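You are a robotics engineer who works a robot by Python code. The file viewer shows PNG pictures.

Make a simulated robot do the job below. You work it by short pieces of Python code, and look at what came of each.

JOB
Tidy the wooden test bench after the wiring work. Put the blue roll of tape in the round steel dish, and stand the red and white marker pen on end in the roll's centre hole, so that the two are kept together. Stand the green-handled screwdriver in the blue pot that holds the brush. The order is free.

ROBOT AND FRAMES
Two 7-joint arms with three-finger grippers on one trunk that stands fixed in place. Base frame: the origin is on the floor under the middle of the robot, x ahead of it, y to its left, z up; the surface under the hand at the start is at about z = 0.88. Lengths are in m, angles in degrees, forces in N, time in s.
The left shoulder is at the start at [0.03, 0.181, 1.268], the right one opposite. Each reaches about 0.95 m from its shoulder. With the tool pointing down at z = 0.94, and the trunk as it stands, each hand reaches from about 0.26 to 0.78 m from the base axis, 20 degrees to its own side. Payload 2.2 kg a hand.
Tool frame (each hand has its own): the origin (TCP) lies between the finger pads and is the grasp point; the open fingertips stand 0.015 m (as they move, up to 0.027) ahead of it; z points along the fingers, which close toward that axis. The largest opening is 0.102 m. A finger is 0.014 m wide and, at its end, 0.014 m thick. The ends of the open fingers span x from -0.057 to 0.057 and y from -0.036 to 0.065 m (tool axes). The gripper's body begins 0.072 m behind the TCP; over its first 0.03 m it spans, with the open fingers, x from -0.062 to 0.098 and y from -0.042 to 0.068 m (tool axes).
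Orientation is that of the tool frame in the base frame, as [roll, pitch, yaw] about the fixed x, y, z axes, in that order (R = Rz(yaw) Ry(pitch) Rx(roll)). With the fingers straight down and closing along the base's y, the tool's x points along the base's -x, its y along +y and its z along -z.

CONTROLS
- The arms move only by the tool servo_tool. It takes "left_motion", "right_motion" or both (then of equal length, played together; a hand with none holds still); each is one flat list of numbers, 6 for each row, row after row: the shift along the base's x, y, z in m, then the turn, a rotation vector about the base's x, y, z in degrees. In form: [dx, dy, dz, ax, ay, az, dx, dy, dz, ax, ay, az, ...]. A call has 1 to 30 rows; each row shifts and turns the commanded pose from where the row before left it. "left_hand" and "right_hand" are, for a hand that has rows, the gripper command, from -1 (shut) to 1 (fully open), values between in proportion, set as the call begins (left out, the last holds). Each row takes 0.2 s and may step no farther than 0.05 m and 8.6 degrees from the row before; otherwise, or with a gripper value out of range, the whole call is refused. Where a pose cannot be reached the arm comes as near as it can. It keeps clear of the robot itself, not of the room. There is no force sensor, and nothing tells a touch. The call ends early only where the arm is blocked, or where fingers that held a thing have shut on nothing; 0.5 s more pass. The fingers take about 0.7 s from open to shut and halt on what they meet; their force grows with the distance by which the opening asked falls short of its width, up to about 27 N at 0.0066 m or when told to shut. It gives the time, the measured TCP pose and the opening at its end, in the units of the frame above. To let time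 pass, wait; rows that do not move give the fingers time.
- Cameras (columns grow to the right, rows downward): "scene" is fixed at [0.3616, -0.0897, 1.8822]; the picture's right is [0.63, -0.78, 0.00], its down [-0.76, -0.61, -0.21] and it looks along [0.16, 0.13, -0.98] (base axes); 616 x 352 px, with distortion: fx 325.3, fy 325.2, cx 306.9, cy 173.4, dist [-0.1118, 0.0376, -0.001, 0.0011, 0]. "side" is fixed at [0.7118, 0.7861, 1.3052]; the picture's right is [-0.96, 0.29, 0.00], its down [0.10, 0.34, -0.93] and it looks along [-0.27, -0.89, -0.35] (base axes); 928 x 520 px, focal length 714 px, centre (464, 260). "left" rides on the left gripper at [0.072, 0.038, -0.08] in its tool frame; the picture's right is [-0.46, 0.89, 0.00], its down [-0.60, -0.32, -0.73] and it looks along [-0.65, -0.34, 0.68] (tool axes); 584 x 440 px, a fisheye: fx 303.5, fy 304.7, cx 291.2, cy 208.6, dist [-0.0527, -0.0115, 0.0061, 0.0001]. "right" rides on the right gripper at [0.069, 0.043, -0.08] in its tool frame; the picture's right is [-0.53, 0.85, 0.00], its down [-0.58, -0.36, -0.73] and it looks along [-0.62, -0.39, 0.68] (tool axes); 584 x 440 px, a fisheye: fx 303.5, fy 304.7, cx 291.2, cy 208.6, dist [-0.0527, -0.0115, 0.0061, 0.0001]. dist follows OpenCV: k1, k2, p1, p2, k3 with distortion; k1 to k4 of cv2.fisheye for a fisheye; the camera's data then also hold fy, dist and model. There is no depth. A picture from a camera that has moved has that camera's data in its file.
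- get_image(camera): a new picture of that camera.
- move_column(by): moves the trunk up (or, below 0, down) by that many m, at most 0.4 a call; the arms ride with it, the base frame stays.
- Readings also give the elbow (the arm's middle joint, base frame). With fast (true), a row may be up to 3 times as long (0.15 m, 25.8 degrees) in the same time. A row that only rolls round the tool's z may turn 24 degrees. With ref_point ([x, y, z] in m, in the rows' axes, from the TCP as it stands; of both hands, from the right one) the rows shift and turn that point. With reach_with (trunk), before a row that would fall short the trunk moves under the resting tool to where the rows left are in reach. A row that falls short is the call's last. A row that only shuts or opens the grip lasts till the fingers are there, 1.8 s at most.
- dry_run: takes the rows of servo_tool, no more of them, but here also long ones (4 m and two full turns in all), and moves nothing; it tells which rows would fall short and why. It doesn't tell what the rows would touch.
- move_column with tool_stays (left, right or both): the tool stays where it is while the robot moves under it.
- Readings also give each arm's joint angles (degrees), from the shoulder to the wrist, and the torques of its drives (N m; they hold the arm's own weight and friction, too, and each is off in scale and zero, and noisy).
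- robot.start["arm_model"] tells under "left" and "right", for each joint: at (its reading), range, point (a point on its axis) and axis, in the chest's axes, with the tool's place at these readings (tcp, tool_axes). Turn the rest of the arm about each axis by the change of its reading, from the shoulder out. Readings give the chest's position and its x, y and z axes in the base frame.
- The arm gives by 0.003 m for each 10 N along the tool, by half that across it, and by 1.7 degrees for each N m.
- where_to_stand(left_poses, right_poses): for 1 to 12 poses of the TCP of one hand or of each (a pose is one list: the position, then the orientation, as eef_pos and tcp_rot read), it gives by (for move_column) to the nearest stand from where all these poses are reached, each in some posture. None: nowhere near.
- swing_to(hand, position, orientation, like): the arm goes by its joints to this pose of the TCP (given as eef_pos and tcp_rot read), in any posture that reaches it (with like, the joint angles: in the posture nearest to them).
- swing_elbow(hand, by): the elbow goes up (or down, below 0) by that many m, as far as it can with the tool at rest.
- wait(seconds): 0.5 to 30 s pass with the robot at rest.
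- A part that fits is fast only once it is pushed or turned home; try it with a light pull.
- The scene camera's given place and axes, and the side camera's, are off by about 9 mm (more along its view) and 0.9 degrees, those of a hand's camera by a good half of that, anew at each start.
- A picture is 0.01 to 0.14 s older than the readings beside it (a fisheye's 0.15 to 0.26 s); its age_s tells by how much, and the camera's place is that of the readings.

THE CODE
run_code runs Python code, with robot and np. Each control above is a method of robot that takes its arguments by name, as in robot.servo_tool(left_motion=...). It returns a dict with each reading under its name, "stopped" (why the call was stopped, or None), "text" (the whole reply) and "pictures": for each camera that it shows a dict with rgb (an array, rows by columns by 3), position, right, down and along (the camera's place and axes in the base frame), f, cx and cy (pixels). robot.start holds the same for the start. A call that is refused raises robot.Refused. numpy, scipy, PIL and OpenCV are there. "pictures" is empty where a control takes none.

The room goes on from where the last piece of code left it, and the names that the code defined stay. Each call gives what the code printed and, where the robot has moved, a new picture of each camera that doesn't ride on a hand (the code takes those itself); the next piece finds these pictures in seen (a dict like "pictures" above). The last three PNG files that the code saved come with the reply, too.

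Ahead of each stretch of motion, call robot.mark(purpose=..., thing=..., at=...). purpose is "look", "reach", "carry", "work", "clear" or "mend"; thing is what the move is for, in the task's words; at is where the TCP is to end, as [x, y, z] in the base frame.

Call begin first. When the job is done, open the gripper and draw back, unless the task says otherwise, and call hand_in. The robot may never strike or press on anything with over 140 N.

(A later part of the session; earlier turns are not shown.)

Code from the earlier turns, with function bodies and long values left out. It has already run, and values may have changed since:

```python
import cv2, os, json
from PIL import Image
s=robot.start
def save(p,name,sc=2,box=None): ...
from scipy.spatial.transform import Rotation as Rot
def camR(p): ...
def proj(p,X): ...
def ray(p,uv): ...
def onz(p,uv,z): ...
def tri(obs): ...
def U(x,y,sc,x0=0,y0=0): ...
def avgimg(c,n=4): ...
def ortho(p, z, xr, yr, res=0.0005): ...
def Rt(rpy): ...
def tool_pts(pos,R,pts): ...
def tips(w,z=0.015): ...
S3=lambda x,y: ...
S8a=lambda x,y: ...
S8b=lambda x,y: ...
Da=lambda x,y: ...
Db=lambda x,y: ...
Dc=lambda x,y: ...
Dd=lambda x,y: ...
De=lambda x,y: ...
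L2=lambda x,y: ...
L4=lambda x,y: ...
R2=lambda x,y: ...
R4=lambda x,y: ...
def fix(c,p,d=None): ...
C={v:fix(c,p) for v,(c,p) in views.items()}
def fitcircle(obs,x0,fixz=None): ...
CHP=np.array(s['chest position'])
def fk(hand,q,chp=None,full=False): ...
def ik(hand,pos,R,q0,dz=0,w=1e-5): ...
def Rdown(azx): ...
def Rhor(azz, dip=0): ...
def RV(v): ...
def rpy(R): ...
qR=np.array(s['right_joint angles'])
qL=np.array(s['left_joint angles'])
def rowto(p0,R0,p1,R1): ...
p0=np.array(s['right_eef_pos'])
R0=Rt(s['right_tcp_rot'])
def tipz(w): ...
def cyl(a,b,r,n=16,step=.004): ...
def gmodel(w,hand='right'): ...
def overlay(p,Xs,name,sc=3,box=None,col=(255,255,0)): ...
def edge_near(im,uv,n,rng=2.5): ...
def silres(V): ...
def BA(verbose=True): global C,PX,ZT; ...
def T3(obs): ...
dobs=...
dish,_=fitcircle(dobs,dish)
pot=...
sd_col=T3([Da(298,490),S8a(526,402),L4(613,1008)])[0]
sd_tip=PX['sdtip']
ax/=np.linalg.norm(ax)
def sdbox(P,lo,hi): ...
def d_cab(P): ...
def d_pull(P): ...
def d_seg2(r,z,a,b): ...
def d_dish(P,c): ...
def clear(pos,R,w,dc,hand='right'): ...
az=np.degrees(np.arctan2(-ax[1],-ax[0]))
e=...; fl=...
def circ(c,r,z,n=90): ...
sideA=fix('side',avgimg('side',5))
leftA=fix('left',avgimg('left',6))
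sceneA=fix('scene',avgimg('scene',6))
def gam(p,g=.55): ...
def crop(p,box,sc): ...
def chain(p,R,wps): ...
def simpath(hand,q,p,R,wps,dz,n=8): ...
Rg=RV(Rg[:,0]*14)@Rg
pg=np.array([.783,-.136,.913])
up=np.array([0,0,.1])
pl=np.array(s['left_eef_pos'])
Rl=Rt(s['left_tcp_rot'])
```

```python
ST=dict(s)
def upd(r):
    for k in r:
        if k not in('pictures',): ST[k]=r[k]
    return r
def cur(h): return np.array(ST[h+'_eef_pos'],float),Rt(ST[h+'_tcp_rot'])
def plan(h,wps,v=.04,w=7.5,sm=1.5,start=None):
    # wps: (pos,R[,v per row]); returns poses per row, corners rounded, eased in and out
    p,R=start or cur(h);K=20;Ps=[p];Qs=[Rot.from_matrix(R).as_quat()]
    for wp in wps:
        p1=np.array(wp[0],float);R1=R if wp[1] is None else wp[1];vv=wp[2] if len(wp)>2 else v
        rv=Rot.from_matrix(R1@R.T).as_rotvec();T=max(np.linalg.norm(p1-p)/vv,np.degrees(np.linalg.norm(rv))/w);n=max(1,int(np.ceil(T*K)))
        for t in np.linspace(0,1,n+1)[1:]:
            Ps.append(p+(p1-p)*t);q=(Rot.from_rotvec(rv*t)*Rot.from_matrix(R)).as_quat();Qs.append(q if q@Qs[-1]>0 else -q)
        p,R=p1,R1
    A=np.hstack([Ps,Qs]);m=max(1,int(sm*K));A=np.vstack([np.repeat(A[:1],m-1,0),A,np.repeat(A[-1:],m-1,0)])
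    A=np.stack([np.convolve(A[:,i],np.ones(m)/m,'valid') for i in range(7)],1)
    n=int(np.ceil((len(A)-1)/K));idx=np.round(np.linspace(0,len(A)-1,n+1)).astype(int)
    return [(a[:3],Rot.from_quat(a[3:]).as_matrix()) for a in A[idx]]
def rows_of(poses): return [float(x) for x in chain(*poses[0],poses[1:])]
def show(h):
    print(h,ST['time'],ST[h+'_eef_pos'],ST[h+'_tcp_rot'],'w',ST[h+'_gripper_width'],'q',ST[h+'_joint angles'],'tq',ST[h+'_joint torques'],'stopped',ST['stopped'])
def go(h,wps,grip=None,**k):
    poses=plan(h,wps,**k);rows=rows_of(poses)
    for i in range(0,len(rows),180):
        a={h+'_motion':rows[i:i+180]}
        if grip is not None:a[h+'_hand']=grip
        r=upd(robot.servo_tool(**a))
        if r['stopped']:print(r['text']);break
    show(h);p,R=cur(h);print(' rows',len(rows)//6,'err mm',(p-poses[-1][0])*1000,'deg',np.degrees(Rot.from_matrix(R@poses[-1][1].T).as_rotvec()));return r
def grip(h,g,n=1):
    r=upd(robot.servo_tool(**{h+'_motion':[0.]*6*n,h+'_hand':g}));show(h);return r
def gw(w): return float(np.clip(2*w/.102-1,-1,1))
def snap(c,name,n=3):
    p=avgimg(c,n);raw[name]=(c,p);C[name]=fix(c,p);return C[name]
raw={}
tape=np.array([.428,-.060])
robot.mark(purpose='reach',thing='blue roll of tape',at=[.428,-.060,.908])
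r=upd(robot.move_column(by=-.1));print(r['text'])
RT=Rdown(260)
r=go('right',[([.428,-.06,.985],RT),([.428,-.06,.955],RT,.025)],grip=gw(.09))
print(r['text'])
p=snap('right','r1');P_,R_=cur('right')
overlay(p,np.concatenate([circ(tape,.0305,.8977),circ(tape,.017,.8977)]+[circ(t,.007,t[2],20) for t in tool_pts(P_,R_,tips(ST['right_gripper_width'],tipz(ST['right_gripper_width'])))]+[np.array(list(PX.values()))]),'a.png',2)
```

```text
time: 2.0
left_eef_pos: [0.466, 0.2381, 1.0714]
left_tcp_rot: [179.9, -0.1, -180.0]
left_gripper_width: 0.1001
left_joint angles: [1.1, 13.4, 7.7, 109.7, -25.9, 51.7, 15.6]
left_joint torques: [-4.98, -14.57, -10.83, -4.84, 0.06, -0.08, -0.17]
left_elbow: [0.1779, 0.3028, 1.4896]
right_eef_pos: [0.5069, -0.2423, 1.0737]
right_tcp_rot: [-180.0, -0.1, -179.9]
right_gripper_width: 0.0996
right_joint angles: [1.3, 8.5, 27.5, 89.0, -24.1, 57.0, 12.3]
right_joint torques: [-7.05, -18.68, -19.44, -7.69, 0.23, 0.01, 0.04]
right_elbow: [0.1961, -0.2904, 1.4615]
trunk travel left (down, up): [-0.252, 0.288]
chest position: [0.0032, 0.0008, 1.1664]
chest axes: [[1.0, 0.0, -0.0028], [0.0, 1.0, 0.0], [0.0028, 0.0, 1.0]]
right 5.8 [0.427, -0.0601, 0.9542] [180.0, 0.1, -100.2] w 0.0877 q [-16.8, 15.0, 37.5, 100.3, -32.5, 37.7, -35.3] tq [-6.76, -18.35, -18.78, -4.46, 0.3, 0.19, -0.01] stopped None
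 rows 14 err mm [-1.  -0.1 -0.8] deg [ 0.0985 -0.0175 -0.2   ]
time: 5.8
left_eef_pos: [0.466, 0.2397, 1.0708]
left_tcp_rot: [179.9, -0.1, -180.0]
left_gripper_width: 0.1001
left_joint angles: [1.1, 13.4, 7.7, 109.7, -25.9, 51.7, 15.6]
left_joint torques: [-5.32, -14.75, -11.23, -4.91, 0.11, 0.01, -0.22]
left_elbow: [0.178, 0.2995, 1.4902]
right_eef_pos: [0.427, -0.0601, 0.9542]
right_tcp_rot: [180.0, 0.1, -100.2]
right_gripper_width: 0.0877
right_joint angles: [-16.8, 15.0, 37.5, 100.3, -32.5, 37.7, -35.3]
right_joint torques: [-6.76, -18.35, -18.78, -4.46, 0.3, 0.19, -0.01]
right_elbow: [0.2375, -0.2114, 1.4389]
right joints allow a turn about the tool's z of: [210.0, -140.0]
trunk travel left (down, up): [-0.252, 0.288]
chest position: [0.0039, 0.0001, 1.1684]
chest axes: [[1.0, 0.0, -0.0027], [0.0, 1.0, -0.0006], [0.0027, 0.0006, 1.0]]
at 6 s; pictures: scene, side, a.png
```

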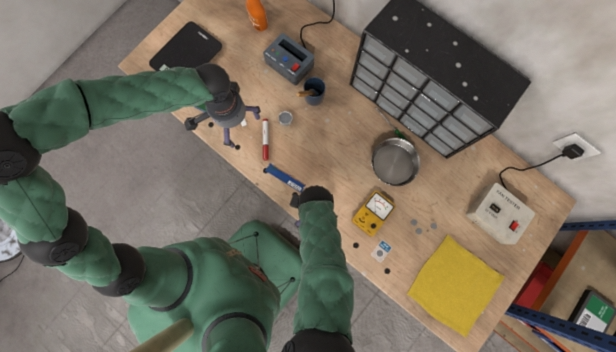

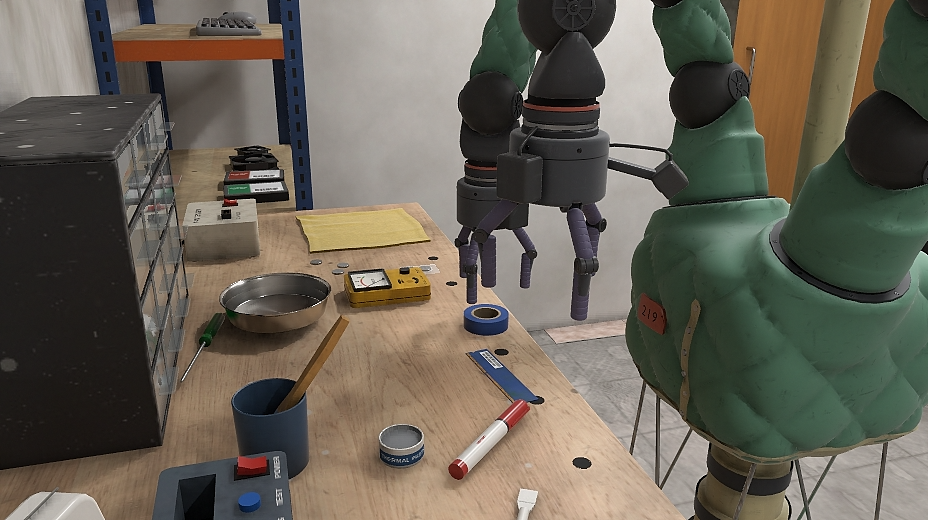

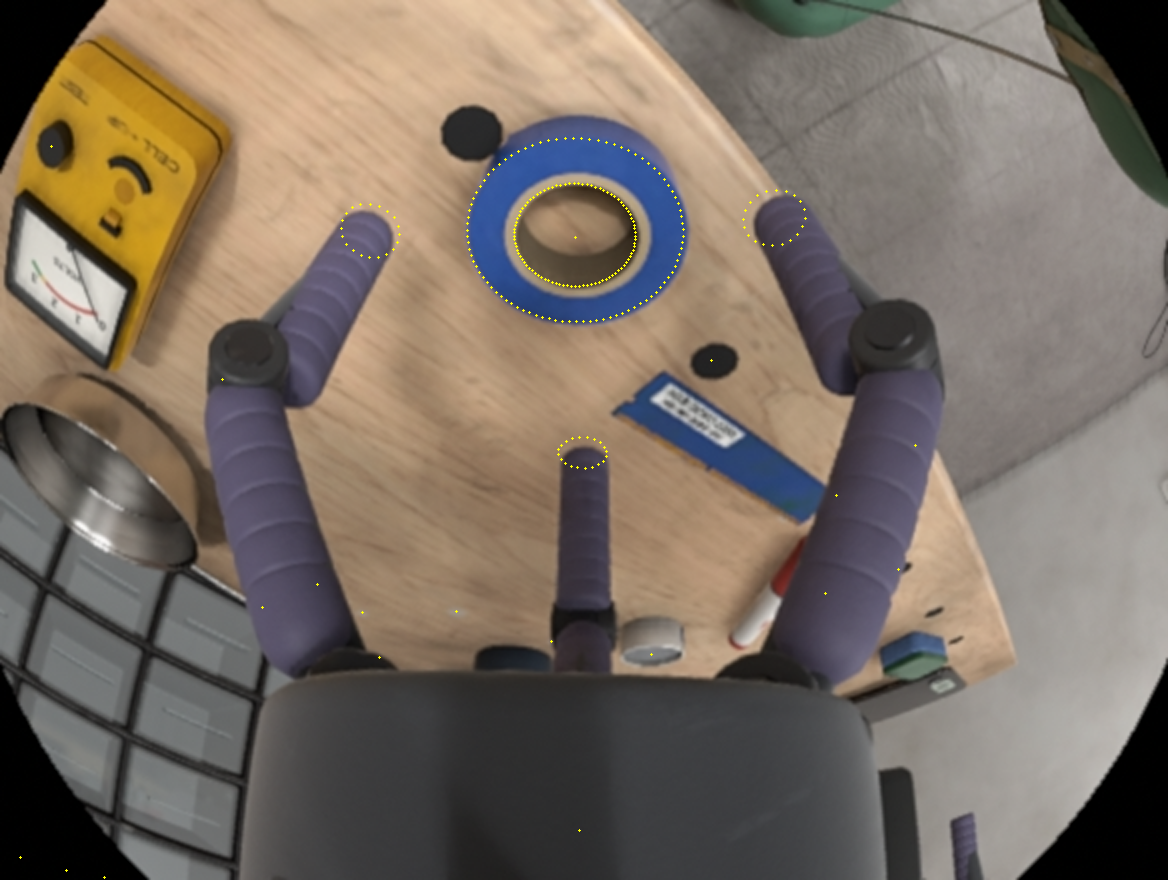

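```python
go('right',[([.428,-.06,.908],RT,.02)])
grip('right',-1)
p=snap('right','r2');P_,R_=cur('right');pT,RTg=P_,R_
overlay(p,np.concatenate([circ(P_,.0305,.8977),circ(P_,.017,.8977)]+[circ(t,.007,t[2],20) for t in tool_pts(P_,R_,tips(ST['right_gripper_width'],tipz(ST['right_gripper_width'])))]+[np.array(list(PX.values()))]),'a.png',2)
q=snap('side','s2');overlay(q,np.concatenate([circ(t,.007,t[2],20) for t in tool_pts(P_,R_,tips(ST['right_gripper_width'],tipz(ST['right_gripper_width'])))]),'b.png',9,(440,260,540,360))
```

```text
right 6.9 [0.4272, -0.0597, 0.9091] [179.9, 0.0, -100.2] w 0.0877 q [-14.7, 19.1, 41.0, 97.8, -37.5, 33.1, -31.5] tq [-7.3, -18.36, -17.61, -4.56, 0.23, -0.02, 0.08] stopped None
 rows 4 err mm [-0.8  0.3  1.1] deg [ 0.0175  0.0985 -0.2   ]
right 8.9 [0.4272, -0.0598, 0.9087] [179.8, -0.1, -100.0] w 0.0148 q [-14.7, 19.3, 40.9, 97.7, -37.4, 33.2, -31.8] tq [-7.28, -18.96, -18.01, -4.24, 0.14, 0.02, 0.08] stopped None
at 9 s; pictures: scene, side, a.png, b.png
```

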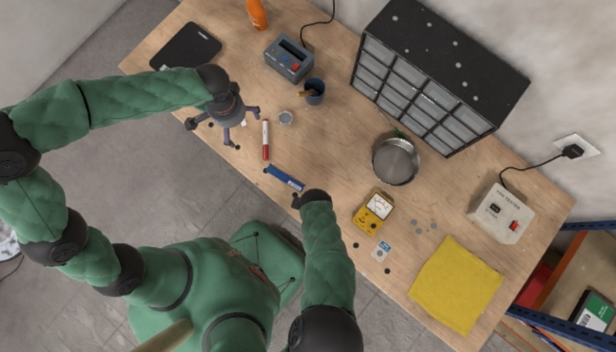

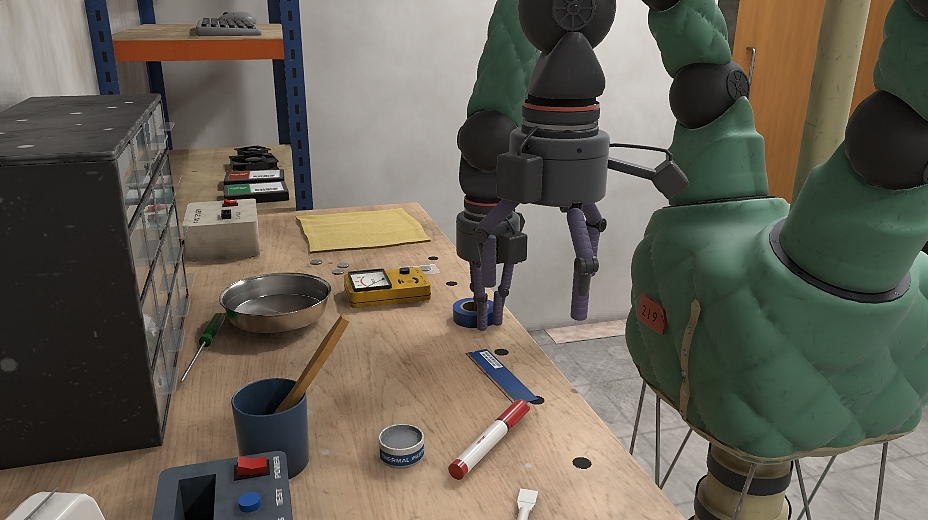

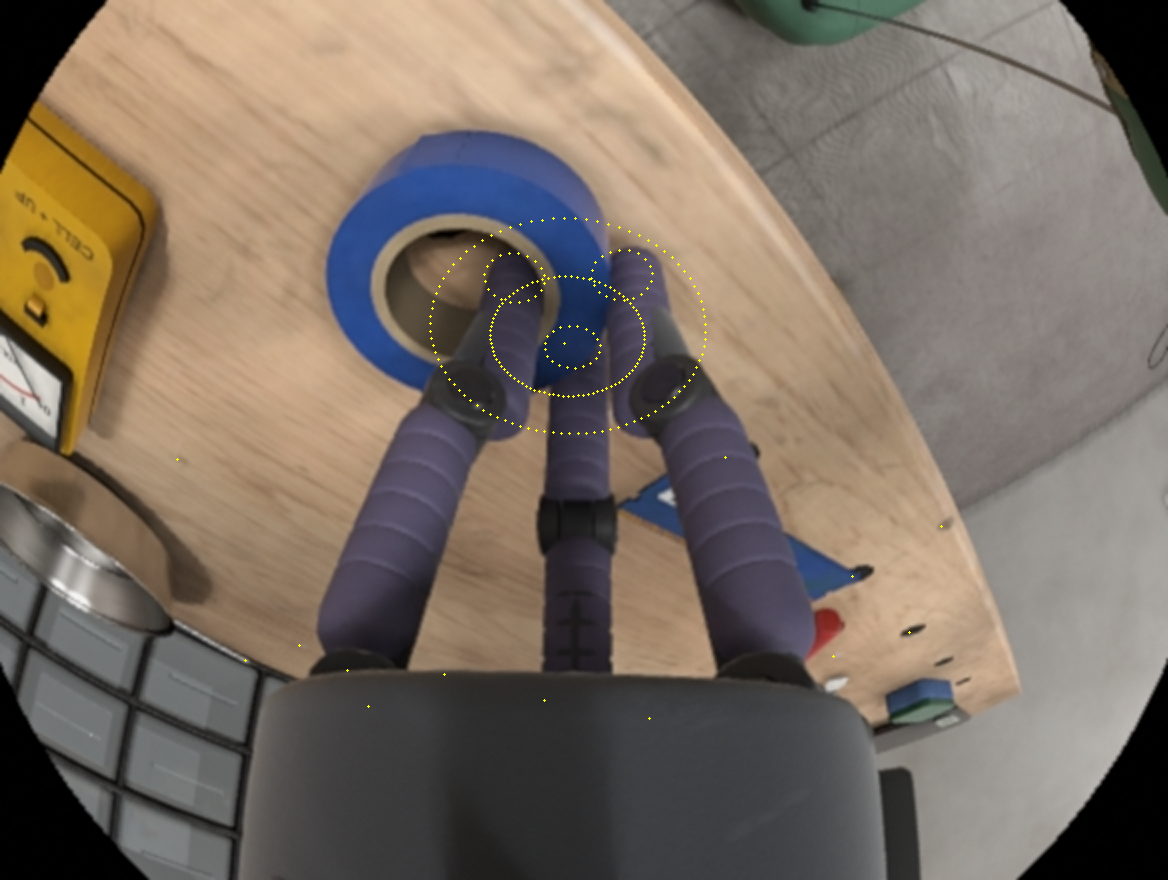

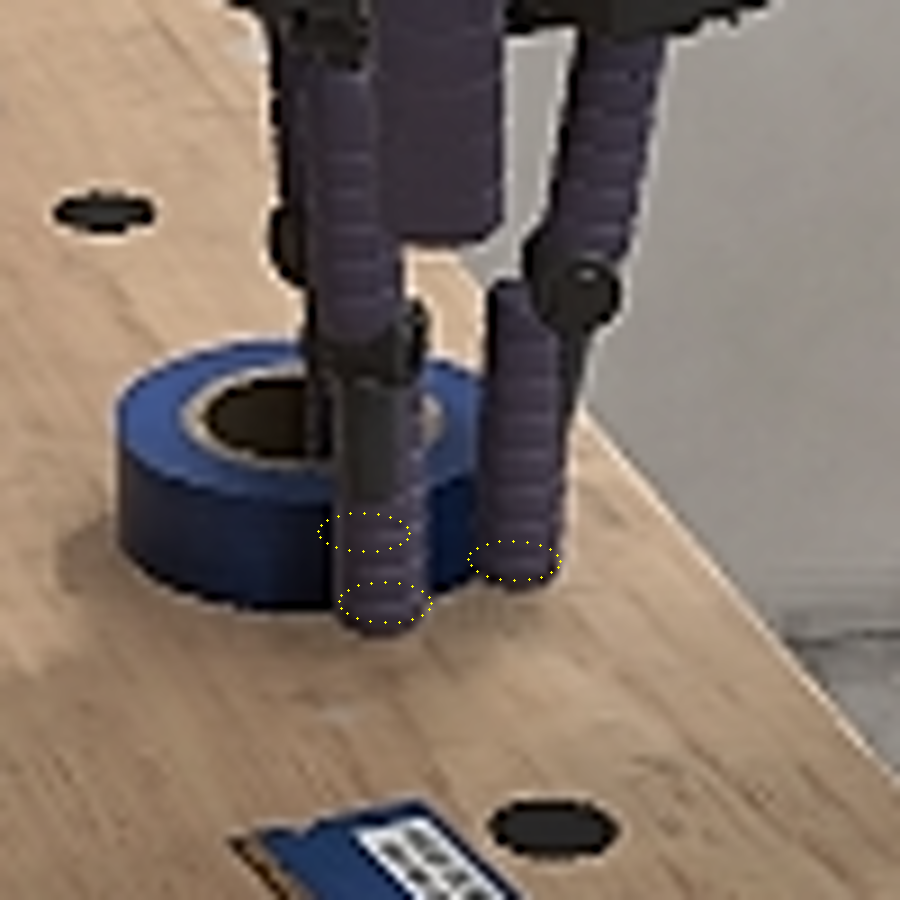

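```python
V2=lambda v:(lambda x,y:(v,U(x,y,2)))
A=V2('r2');B=lambda x,y:('s2',U(x,y,9,440,260))
o,e=fitcircle([A(327,272),A(345,215),A(400,177),A(470,165),A(540,180),A(595,228),A(350,340),A(400,379),B(116,420),B(280,338),B(170,357),B(200,488),B(300,502)],[.436,-.083,.898,.03]);print(o,e)
i_,e=fitcircle([A(385,288),A(405,247),A(465,228),A(520,245),A(405,334),B(207,420),B(290,375),B(290,460)],[.436,-.083,.898,.017]);print(i_,e)
print(ST['text'])
save(C['r2'],'a.png',6,(150,50,350,230))
```

```text
[ 0.4346 -0.0826  0.8982  0.0313] [ 0.3584  0.9132 -1.2479 -1.0892  0.8958  0.3596  0.0625 -1.5531  1.4506  0.5193  1.4386  0.3545 -0.2779]
[ 0.4348 -0.0823  0.8985  0.0179] [ 0.2273  0.0339 -0.4653  0.3364 -0.4645  0.8877  0.078  -0.4559]
time: 8.9
left_eef_pos: [0.4661, 0.2397, 1.0707]
left_tcp_rot: [179.9, -0.1, -180.0]
left_gripper_width: 0.1001
left_joint angles: [1.1, 13.4, 7.7, 109.7, -25.9, 51.7, 15.6]
left_joint torques: [-5.28, -15.15, -11.18, -4.67, 0.15, 0.03, -0.22]
left_elbow: [0.1804, 0.3039, 1.4903]
right_eef_pos: [0.4272, -0.0598, 0.9087]
right_tcp_rot: [179.8, -0.1, -100.0]
right_gripper_width: 0.0148
right_joint angles: [-14.7, 19.3, 40.9, 97.7, -37.4, 33.2, -31.8]
right_joint torques: [-7.28, -18.96, -18.01, -4.24, 0.14, 0.02, 0.08]
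right_elbow: [0.2649, -0.2067, 1.4115]
right joints allow a turn about the tool's z of: [210.0, -140.0]
trunk travel left (down, up): [-0.252, 0.288]
chest position: [0.004, 0.0001, 1.1683]
chest axes: [[1.0, 0.0, -0.0028], [0.0, 1.0, -0.0006], [0.0028, 0.0006, 1.0]]
at 9 s; pictures: a.png
```

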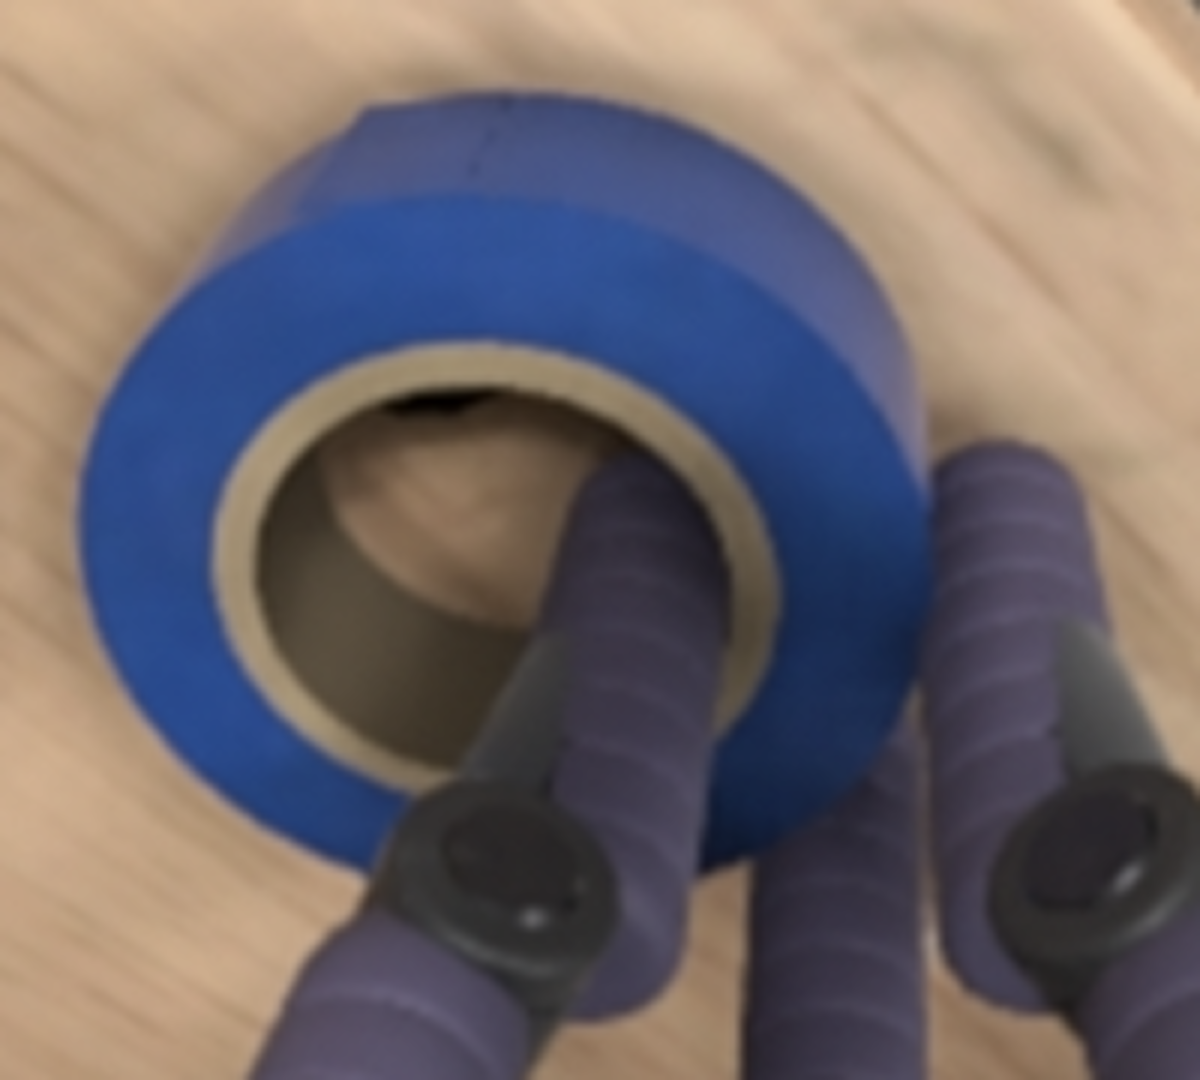

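```python
toff=np.array([.0075,-.0226]);tgt=np.array([.7015,-.1545])-toff
robot.mark(purpose='carry',thing='blue roll of tape',at=[float(tgt[0]),float(tgt[1]),.922])
go('right',[([.43,-.06,.95],RT,.025),([.5,-.08,.985],RT),([tgt[0]-.02,tgt[1]+.005,.985],RT),([*tgt,.97],RT,.025),([*tgt,.94],RT,.02)],grip=gw(.0125))
p=snap('right','r3');q=snap('side','s3');P_,R_=cur('right')
X=np.concatenate([circ(P_[:2]+toff,.031,P_[2]-.0107),circ(dish,.075,.9203),circ(dish,.065,.891),np.linspace(sd_tip,sd_col-ax*.076,30)])
overlay(p,X,'a.png',2);overlay(q,X,'b.png',7,(165,230,345,390))
```

```text
right 12.2 [0.6955, -0.1327, 0.9402] [-179.9, 0.1, -99.9] w 0.0153 q [-4.0, 56.7, 13.4, 50.6, -22.5, 62.3, -65.0] tq [-12.4, -31.33, -23.59, -7.99, 0.24, 0.22, 0.04] stopped None
 rows 13 err mm [ 1.5 -0.8  0.2] deg [ 0.0812 -0.1158  0.0999]
at 12 s; pictures: scene, side, a.png, b.png
```

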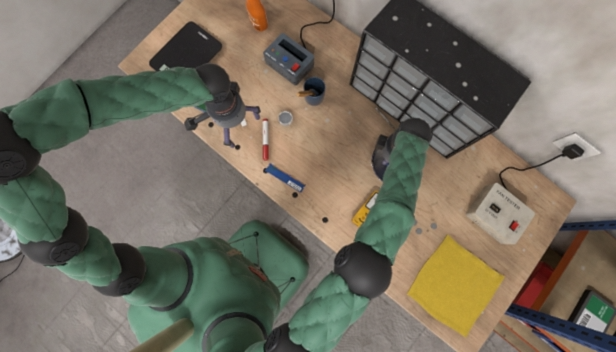

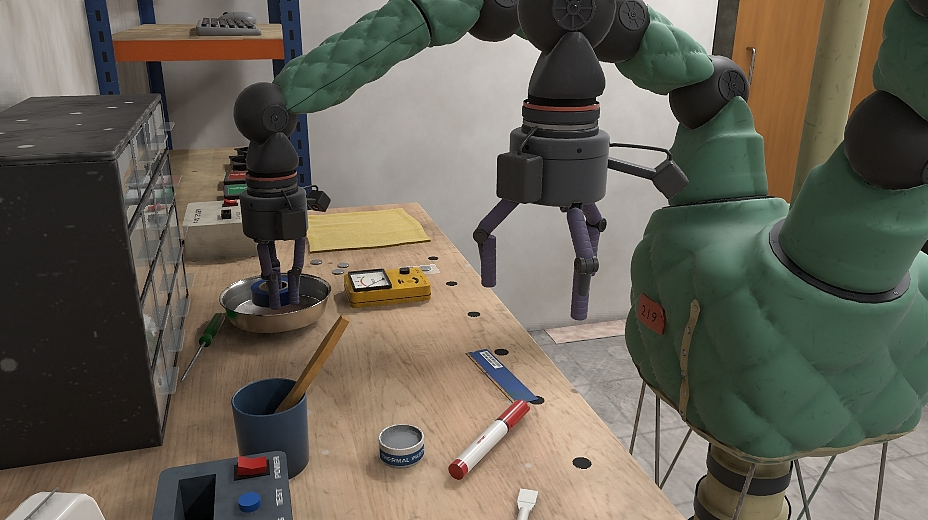

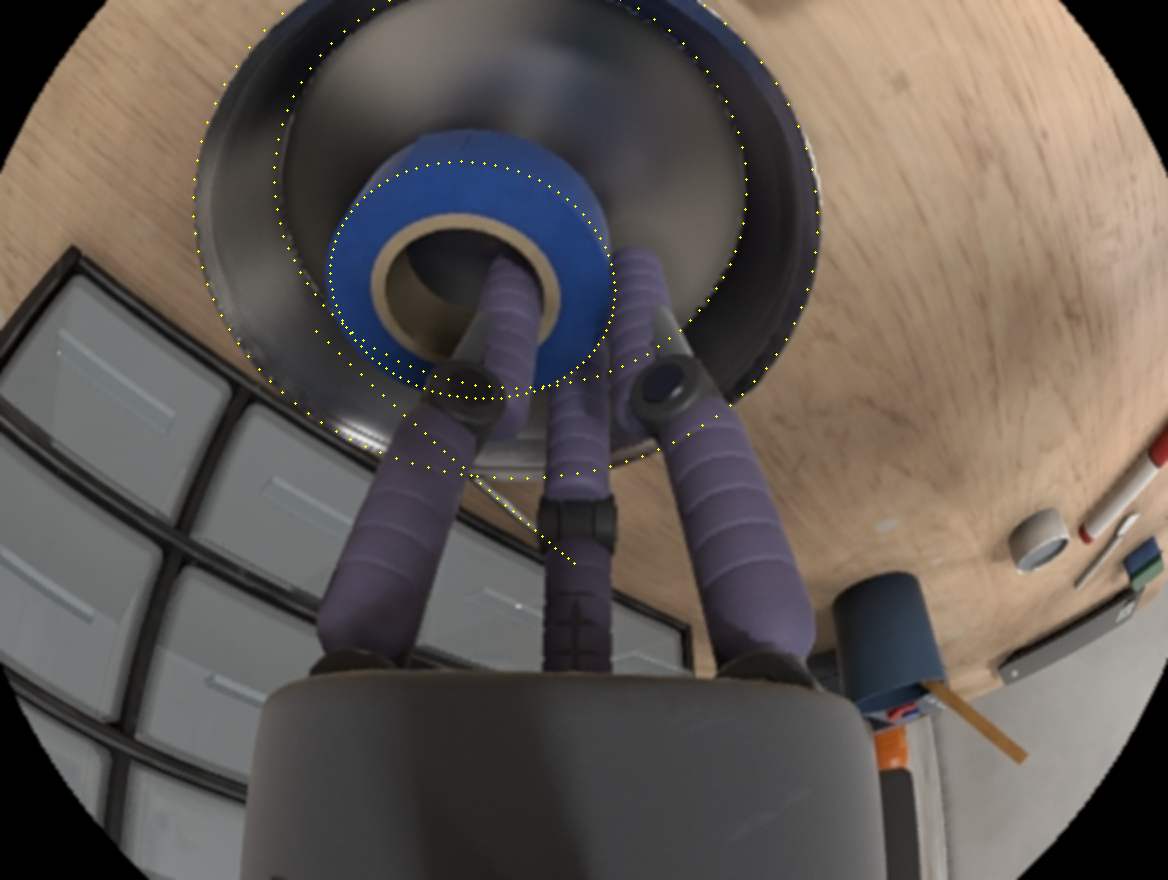

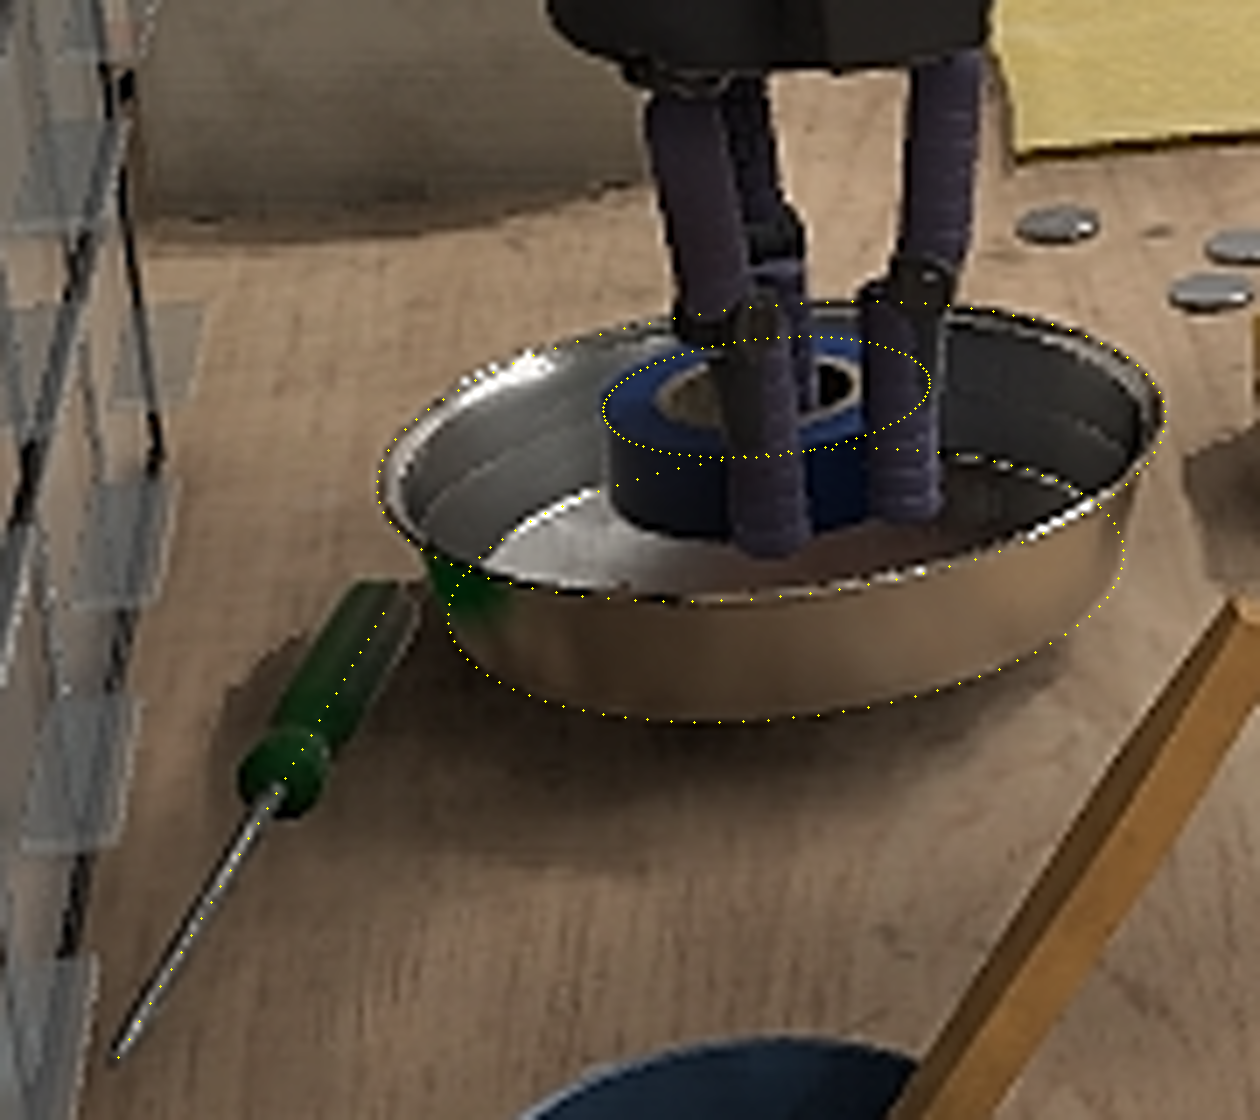

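```python
P_,R_=cur('right')
go('right',[([P_[0]-.0005,P_[1],.9202],R_,.009)])
pa=snap('right','r4a')
robot.mark(purpose='clear',thing='blue roll of tape',at=[.695,-.133,.965])
grip('right',gw(.037))
p=snap('right','r4');q=snap('side','s4');P_,R_=cur('right')
X=np.concatenate([circ(P_[:2]+toff,.031,P_[2]-.0107),circ(P_[:2]+toff,.0175,P_[2]-.0107),circ(dish,.075,.9203)])
overlay(pa,X,'c.png',4,(120,30,400,260));overlay(p,X,'a.png',4,(120,30,400,260));overlay(q,X,'b.png',7,(165,230,345,390))
```

```text
right 13.1 [0.6945, -0.1323, 0.9218] [-179.9, 0.0, -100.0] w 0.0153 q [-3.5, 58.1, 13.9, 50.1, -23.0, 61.0, -64.8] tq [-11.8, -29.15, -22.03, -7.04, 0.26, -0.09, -0.03] stopped None
 rows 4 err mm [-0.5  0.4  1.6] deg [-0.0985  0.0173 -0.1   ]
right 14.1 [0.6966, -0.1325, 0.9201] [-179.8, 0.1, -100.1] w 0.0353 q [-3.5, 58.3, 13.8, 49.9, -23.0, 61.0, -64.7] tq [-11.74, -28.24, -19.99, -5.67, 0.51, 0.44, 0.06] stopped None
at 14 s; pictures: scene, side, c.png, a.png, b.png
```

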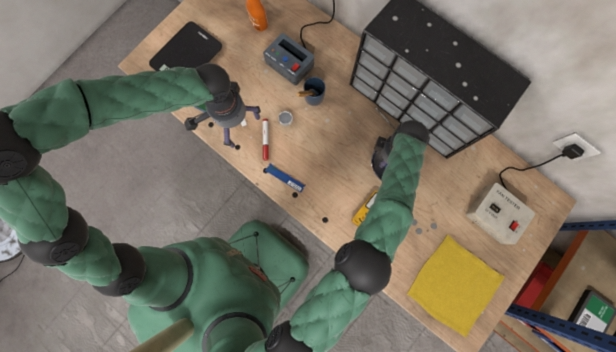

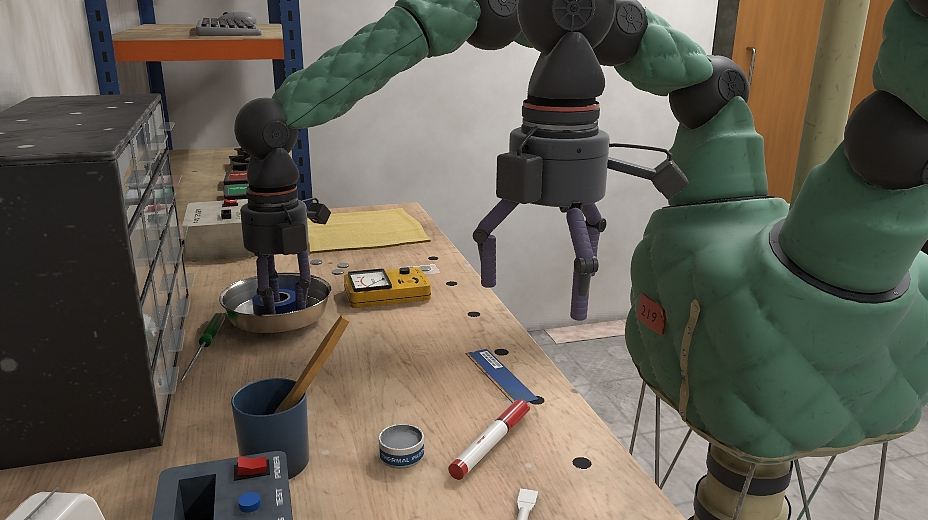

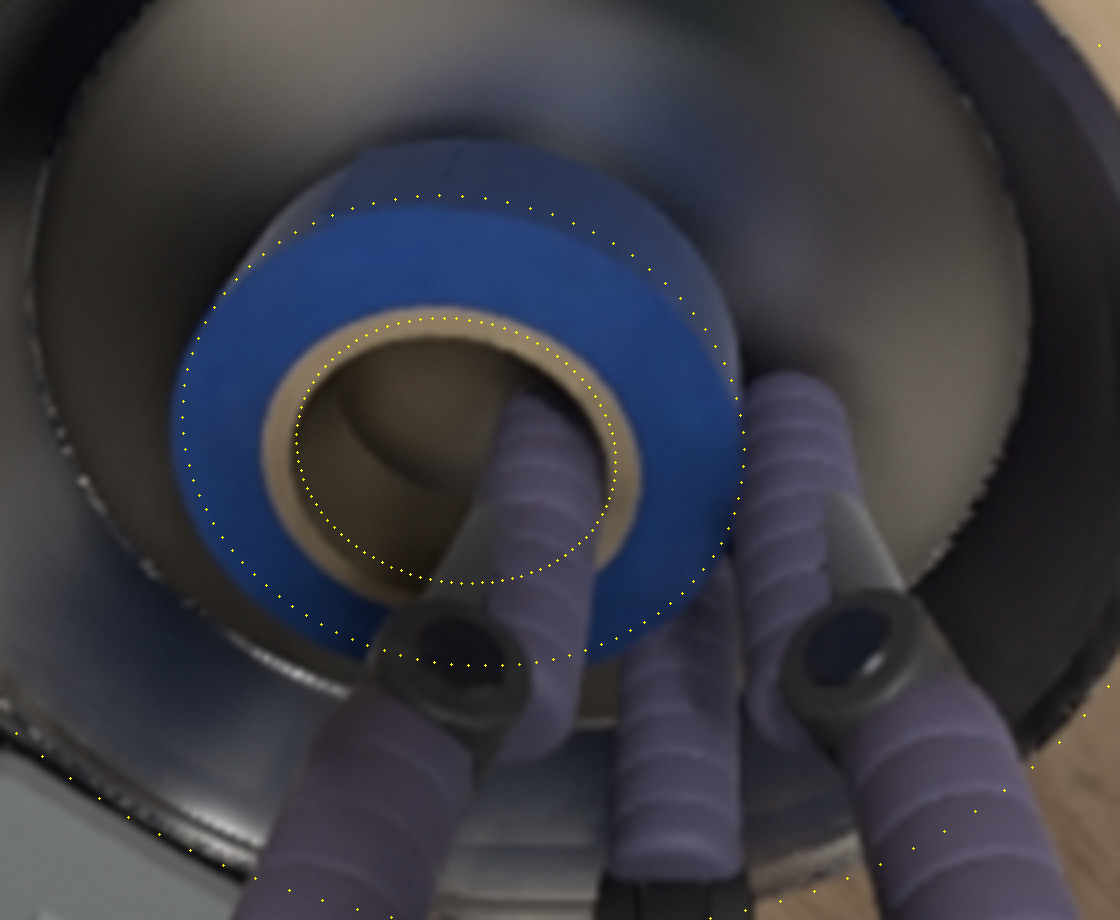

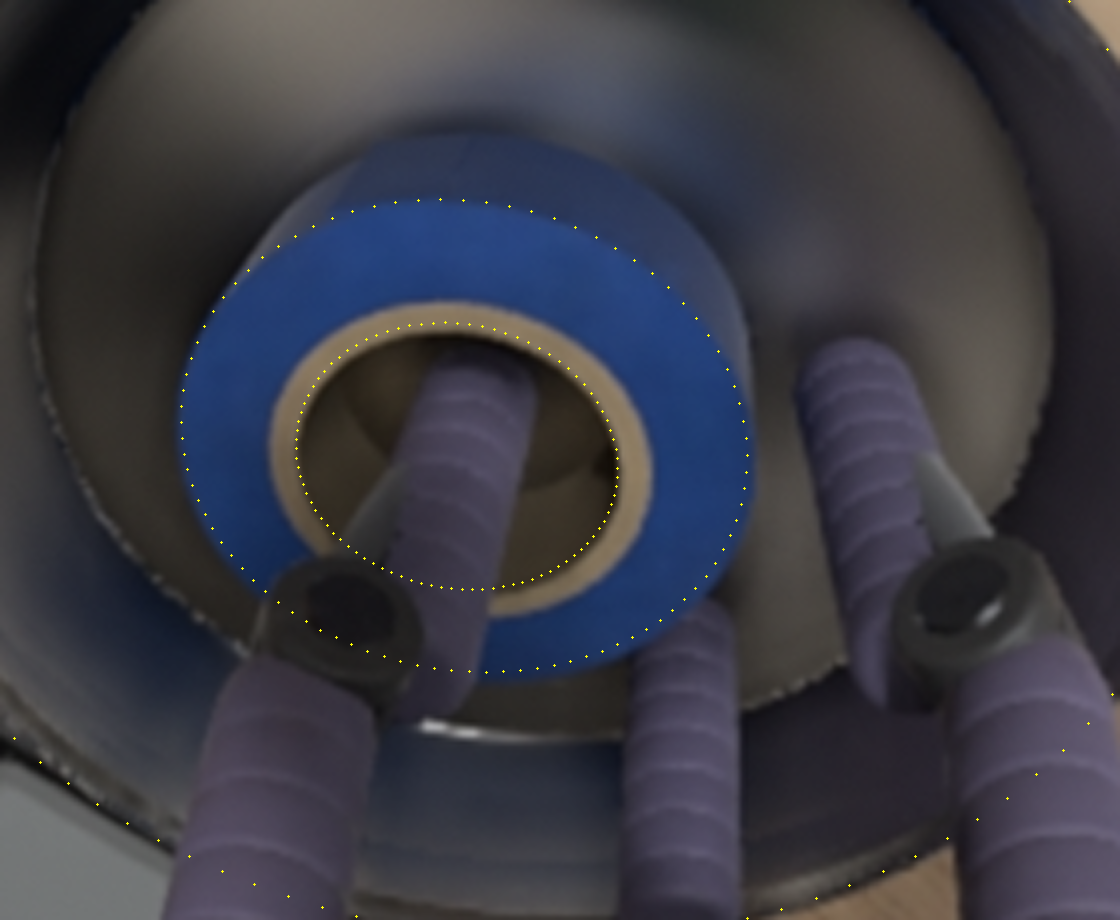

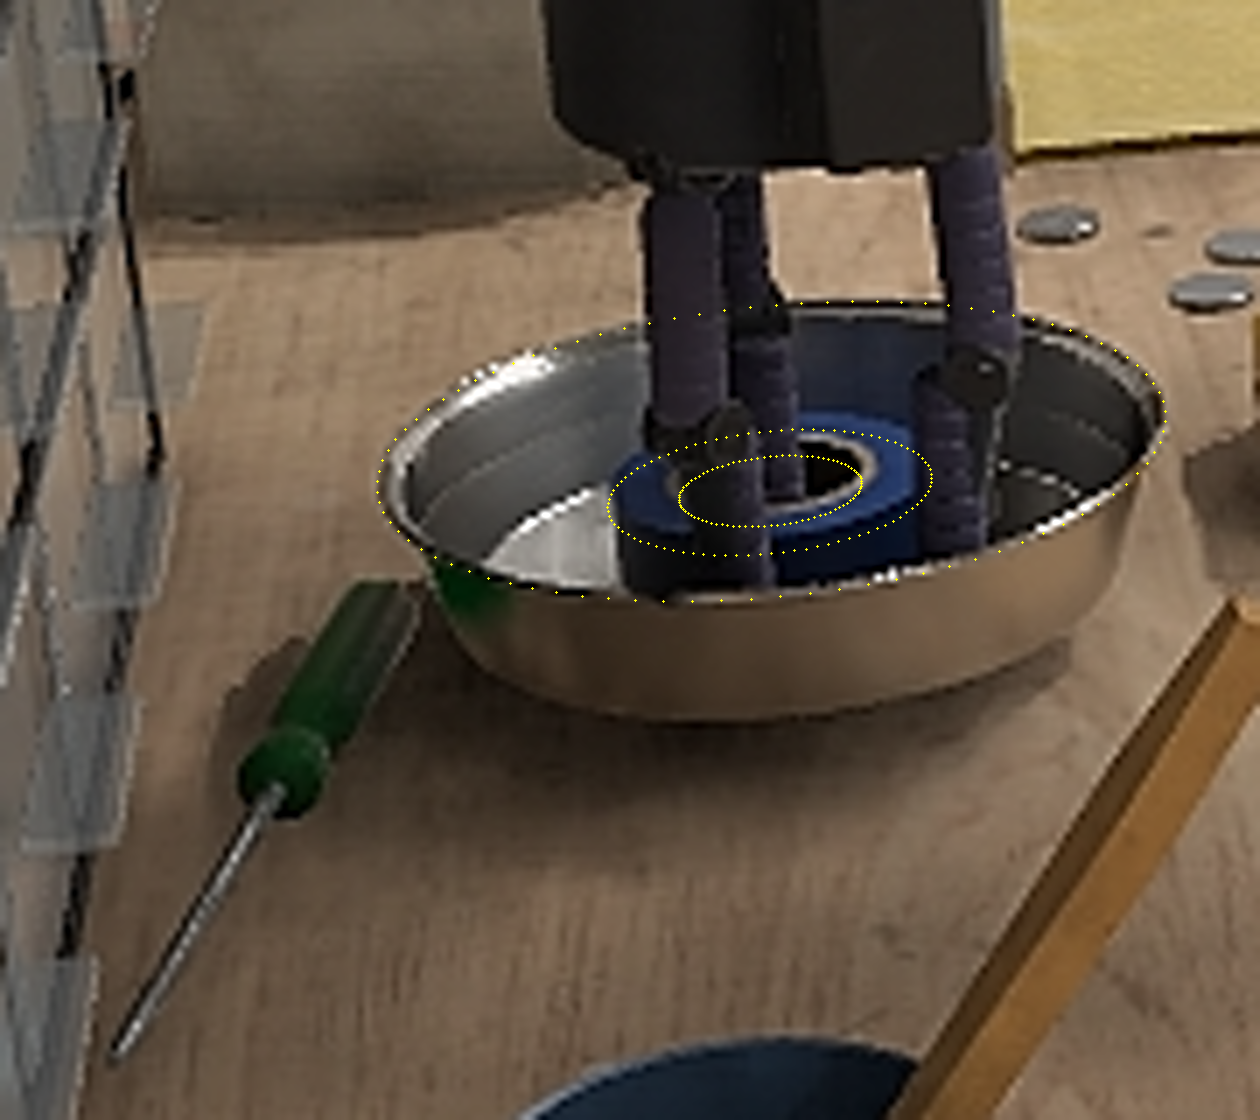

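```python
CMD={'right':(np.array([.6950,-.1323,.9204]),RT),'left':(np.array([.4658,.2393,1.071]),Rt([179.9,-.1,-180]))}
DIFF={'right':[],'left':[]}
def go(h,wps,grip=None,**k):
    poses=plan(h,wps,start=CMD[h],**k);rows=rows_of(poses)
    for i in range(0,len(rows),180):
        a={h+'_motion':rows[i:i+180]}
        if grip is not None:a[h+'_hand']=grip
        r=upd(robot.servo_tool(**a))
        if r['stopped']:print(r['text']);break
    CMD[h]=cur(h) if r['stopped'] else poses[-1]
    show(h);p,R=cur(h);DIFF[h].append(p-poses[-1][0]);print(' rows',len(rows)//6,'err mm',(p-poses[-1][0])*1000,'deg',np.degrees(Rot.from_matrix(R@poses[-1][1].T).as_rotvec()));return r
def dry(h,wps,**k):
    poses=plan(h,wps,start=CMD[h],**k)
    if len(poses)>31: poses=[poses[i] for i in np.round(np.linspace(0,len(poses)-1,31)).astype(int)]
    print(robot.dry_run(**{h+'_motion':rows_of(poses)})['text'])
def d_dish(P,c):
    r=np.hypot(P[:,0]-c[0],P[:,1]-c[1]);return np.minimum(d_seg2(r,P[:,2],(.065,.891),(.071,.919)),d_seg2(r,P[:,2],(.071,.9195),(.0742,.9195)))-.001
def pathclear(h,wps,w,dc,**k):
    poses=plan(h,wps,start=k.pop('start',CMD[h]),**k);best={}
    for (pa,Ra),(pb,Rb) in zip(poses[:-1],poses[1:]):
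        for t in (.33,.67,1):
            R=Rot.from_rotvec(t*Rot.from_matrix(Rb@Ra.T).as_rotvec()).as_matrix()@Ra
            for nm,(a,b) in clear(pa+t*(pb-pa),R,w,dc,h).items():
                if nm not in best or b<best[nm][1]:best[nm]=(a,float(b))
    return len(poses)-1,best
u=np.array([-.026,-.036,0]);Ls=np.linalg.norm(u);u/=Ls
Rp=Rdown(263);Rp=RV(Rp[:,0]*11)@Rp;zp=.932;wP=.039
T=tips(wP,0)@Rp.T;T=T+np.outer((.92-zp-T[:,2])/Rp[2,2],Rp[:,2]);mid=(T[0]+T[2])/2;half=np.linalg.norm(T[0]-T[2])/2
print('chord normal az',np.degrees(np.arctan2(*(T[2]-T[0])[[1,0]]))-90)
pc=np.array([dish[0],dish[1],0])-u*np.sqrt(.082**2-half**2)-mid;pc[2]=zp;print(pc,clear(pc,Rp,wP,dish))
ps=pc-u*.007
wps=[([.695,-.1323,.966],RT,.016),([.72,-.11,.97],None,.025),(ps-Rp[:,2]*.034+[.003,.001,0],Rp,.025),(ps,Rp,.012)]
print(pathclear('right',wps,wP,dish));dry('right',wps+[(pc+u*Ls,Rp)])
```

```text
chord normal az -126.54208047803785
[ 0.7536 -0.0793  0.932 ] {'cab': ('f1', np.float64(47.2)), 'pull': ('f1', np.float64(31.7)), 'dish': ('f2', np.float64(-0.1)), 'table': ('f0', np.float64(20.3))}
(11, {'cab': ('f1', 43.1), 'pull': ('f1', 27.1), 'dish': ('f2', 6.2), 'table': ('f0', 16.3)})
every row is in reach
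at 14 s; pictures: scene, side
```

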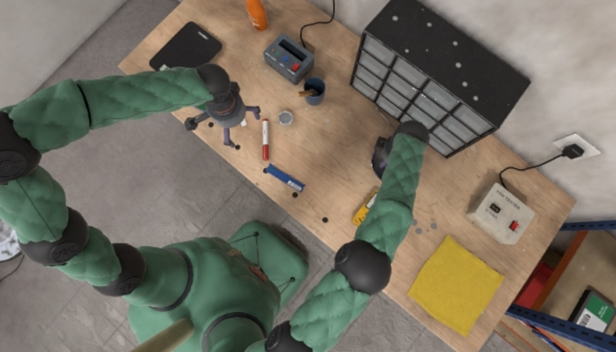

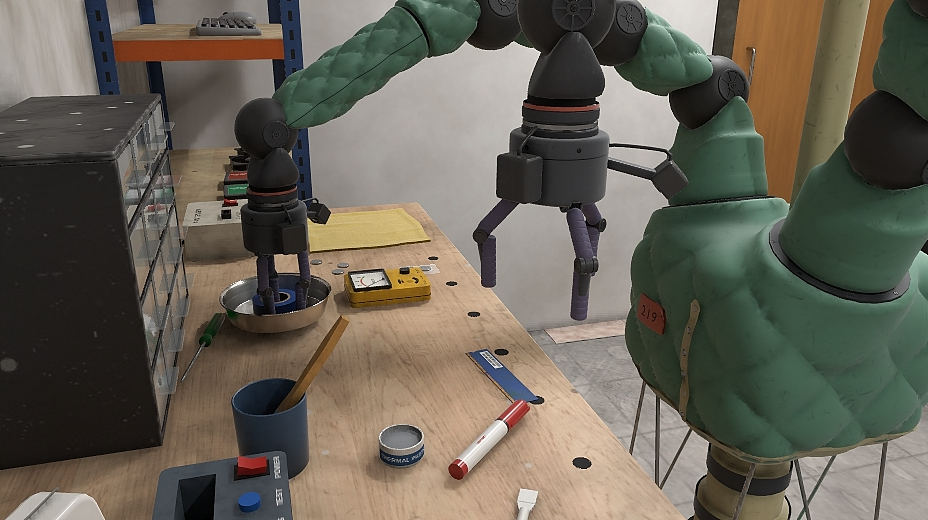

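```python
robot.mark(purpose='reach',thing='round steel dish (blocks the screwdriver handle)',at=[float(x) for x in pc+u*.006])
go('right',wps+[(pc+u*.006,Rp,.007)],grip=gw(.041))
p=snap('right','r5');q=snap('side','s5');P_,R_=cur('right')
X=np.concatenate([circ(dish,.075,.9203),np.linspace(sd_tip,sd_col-ax*.076,30)])
overlay(p,X,'a.png',2);overlay(q,X,'b.png',7,(165,230,345,390))
```

```text
right 17.1 [0.7509, -0.0823, 0.932] [-168.7, 0.3, -96.8] w 0.0388 q [-7.9, 63.3, 12.4, 43.6, -27.5, 54.8, -62.4] tq [-10.33, -31.6, -21.95, -6.74, -0.05, 0.62, 0.08] stopped None
 rows 13 err mm [ 0.768   1.8319 -0.    ] deg [ 0.2618 -0.3339  0.1992]
at 17 s; pictures: scene, side, a.png, b.png
```

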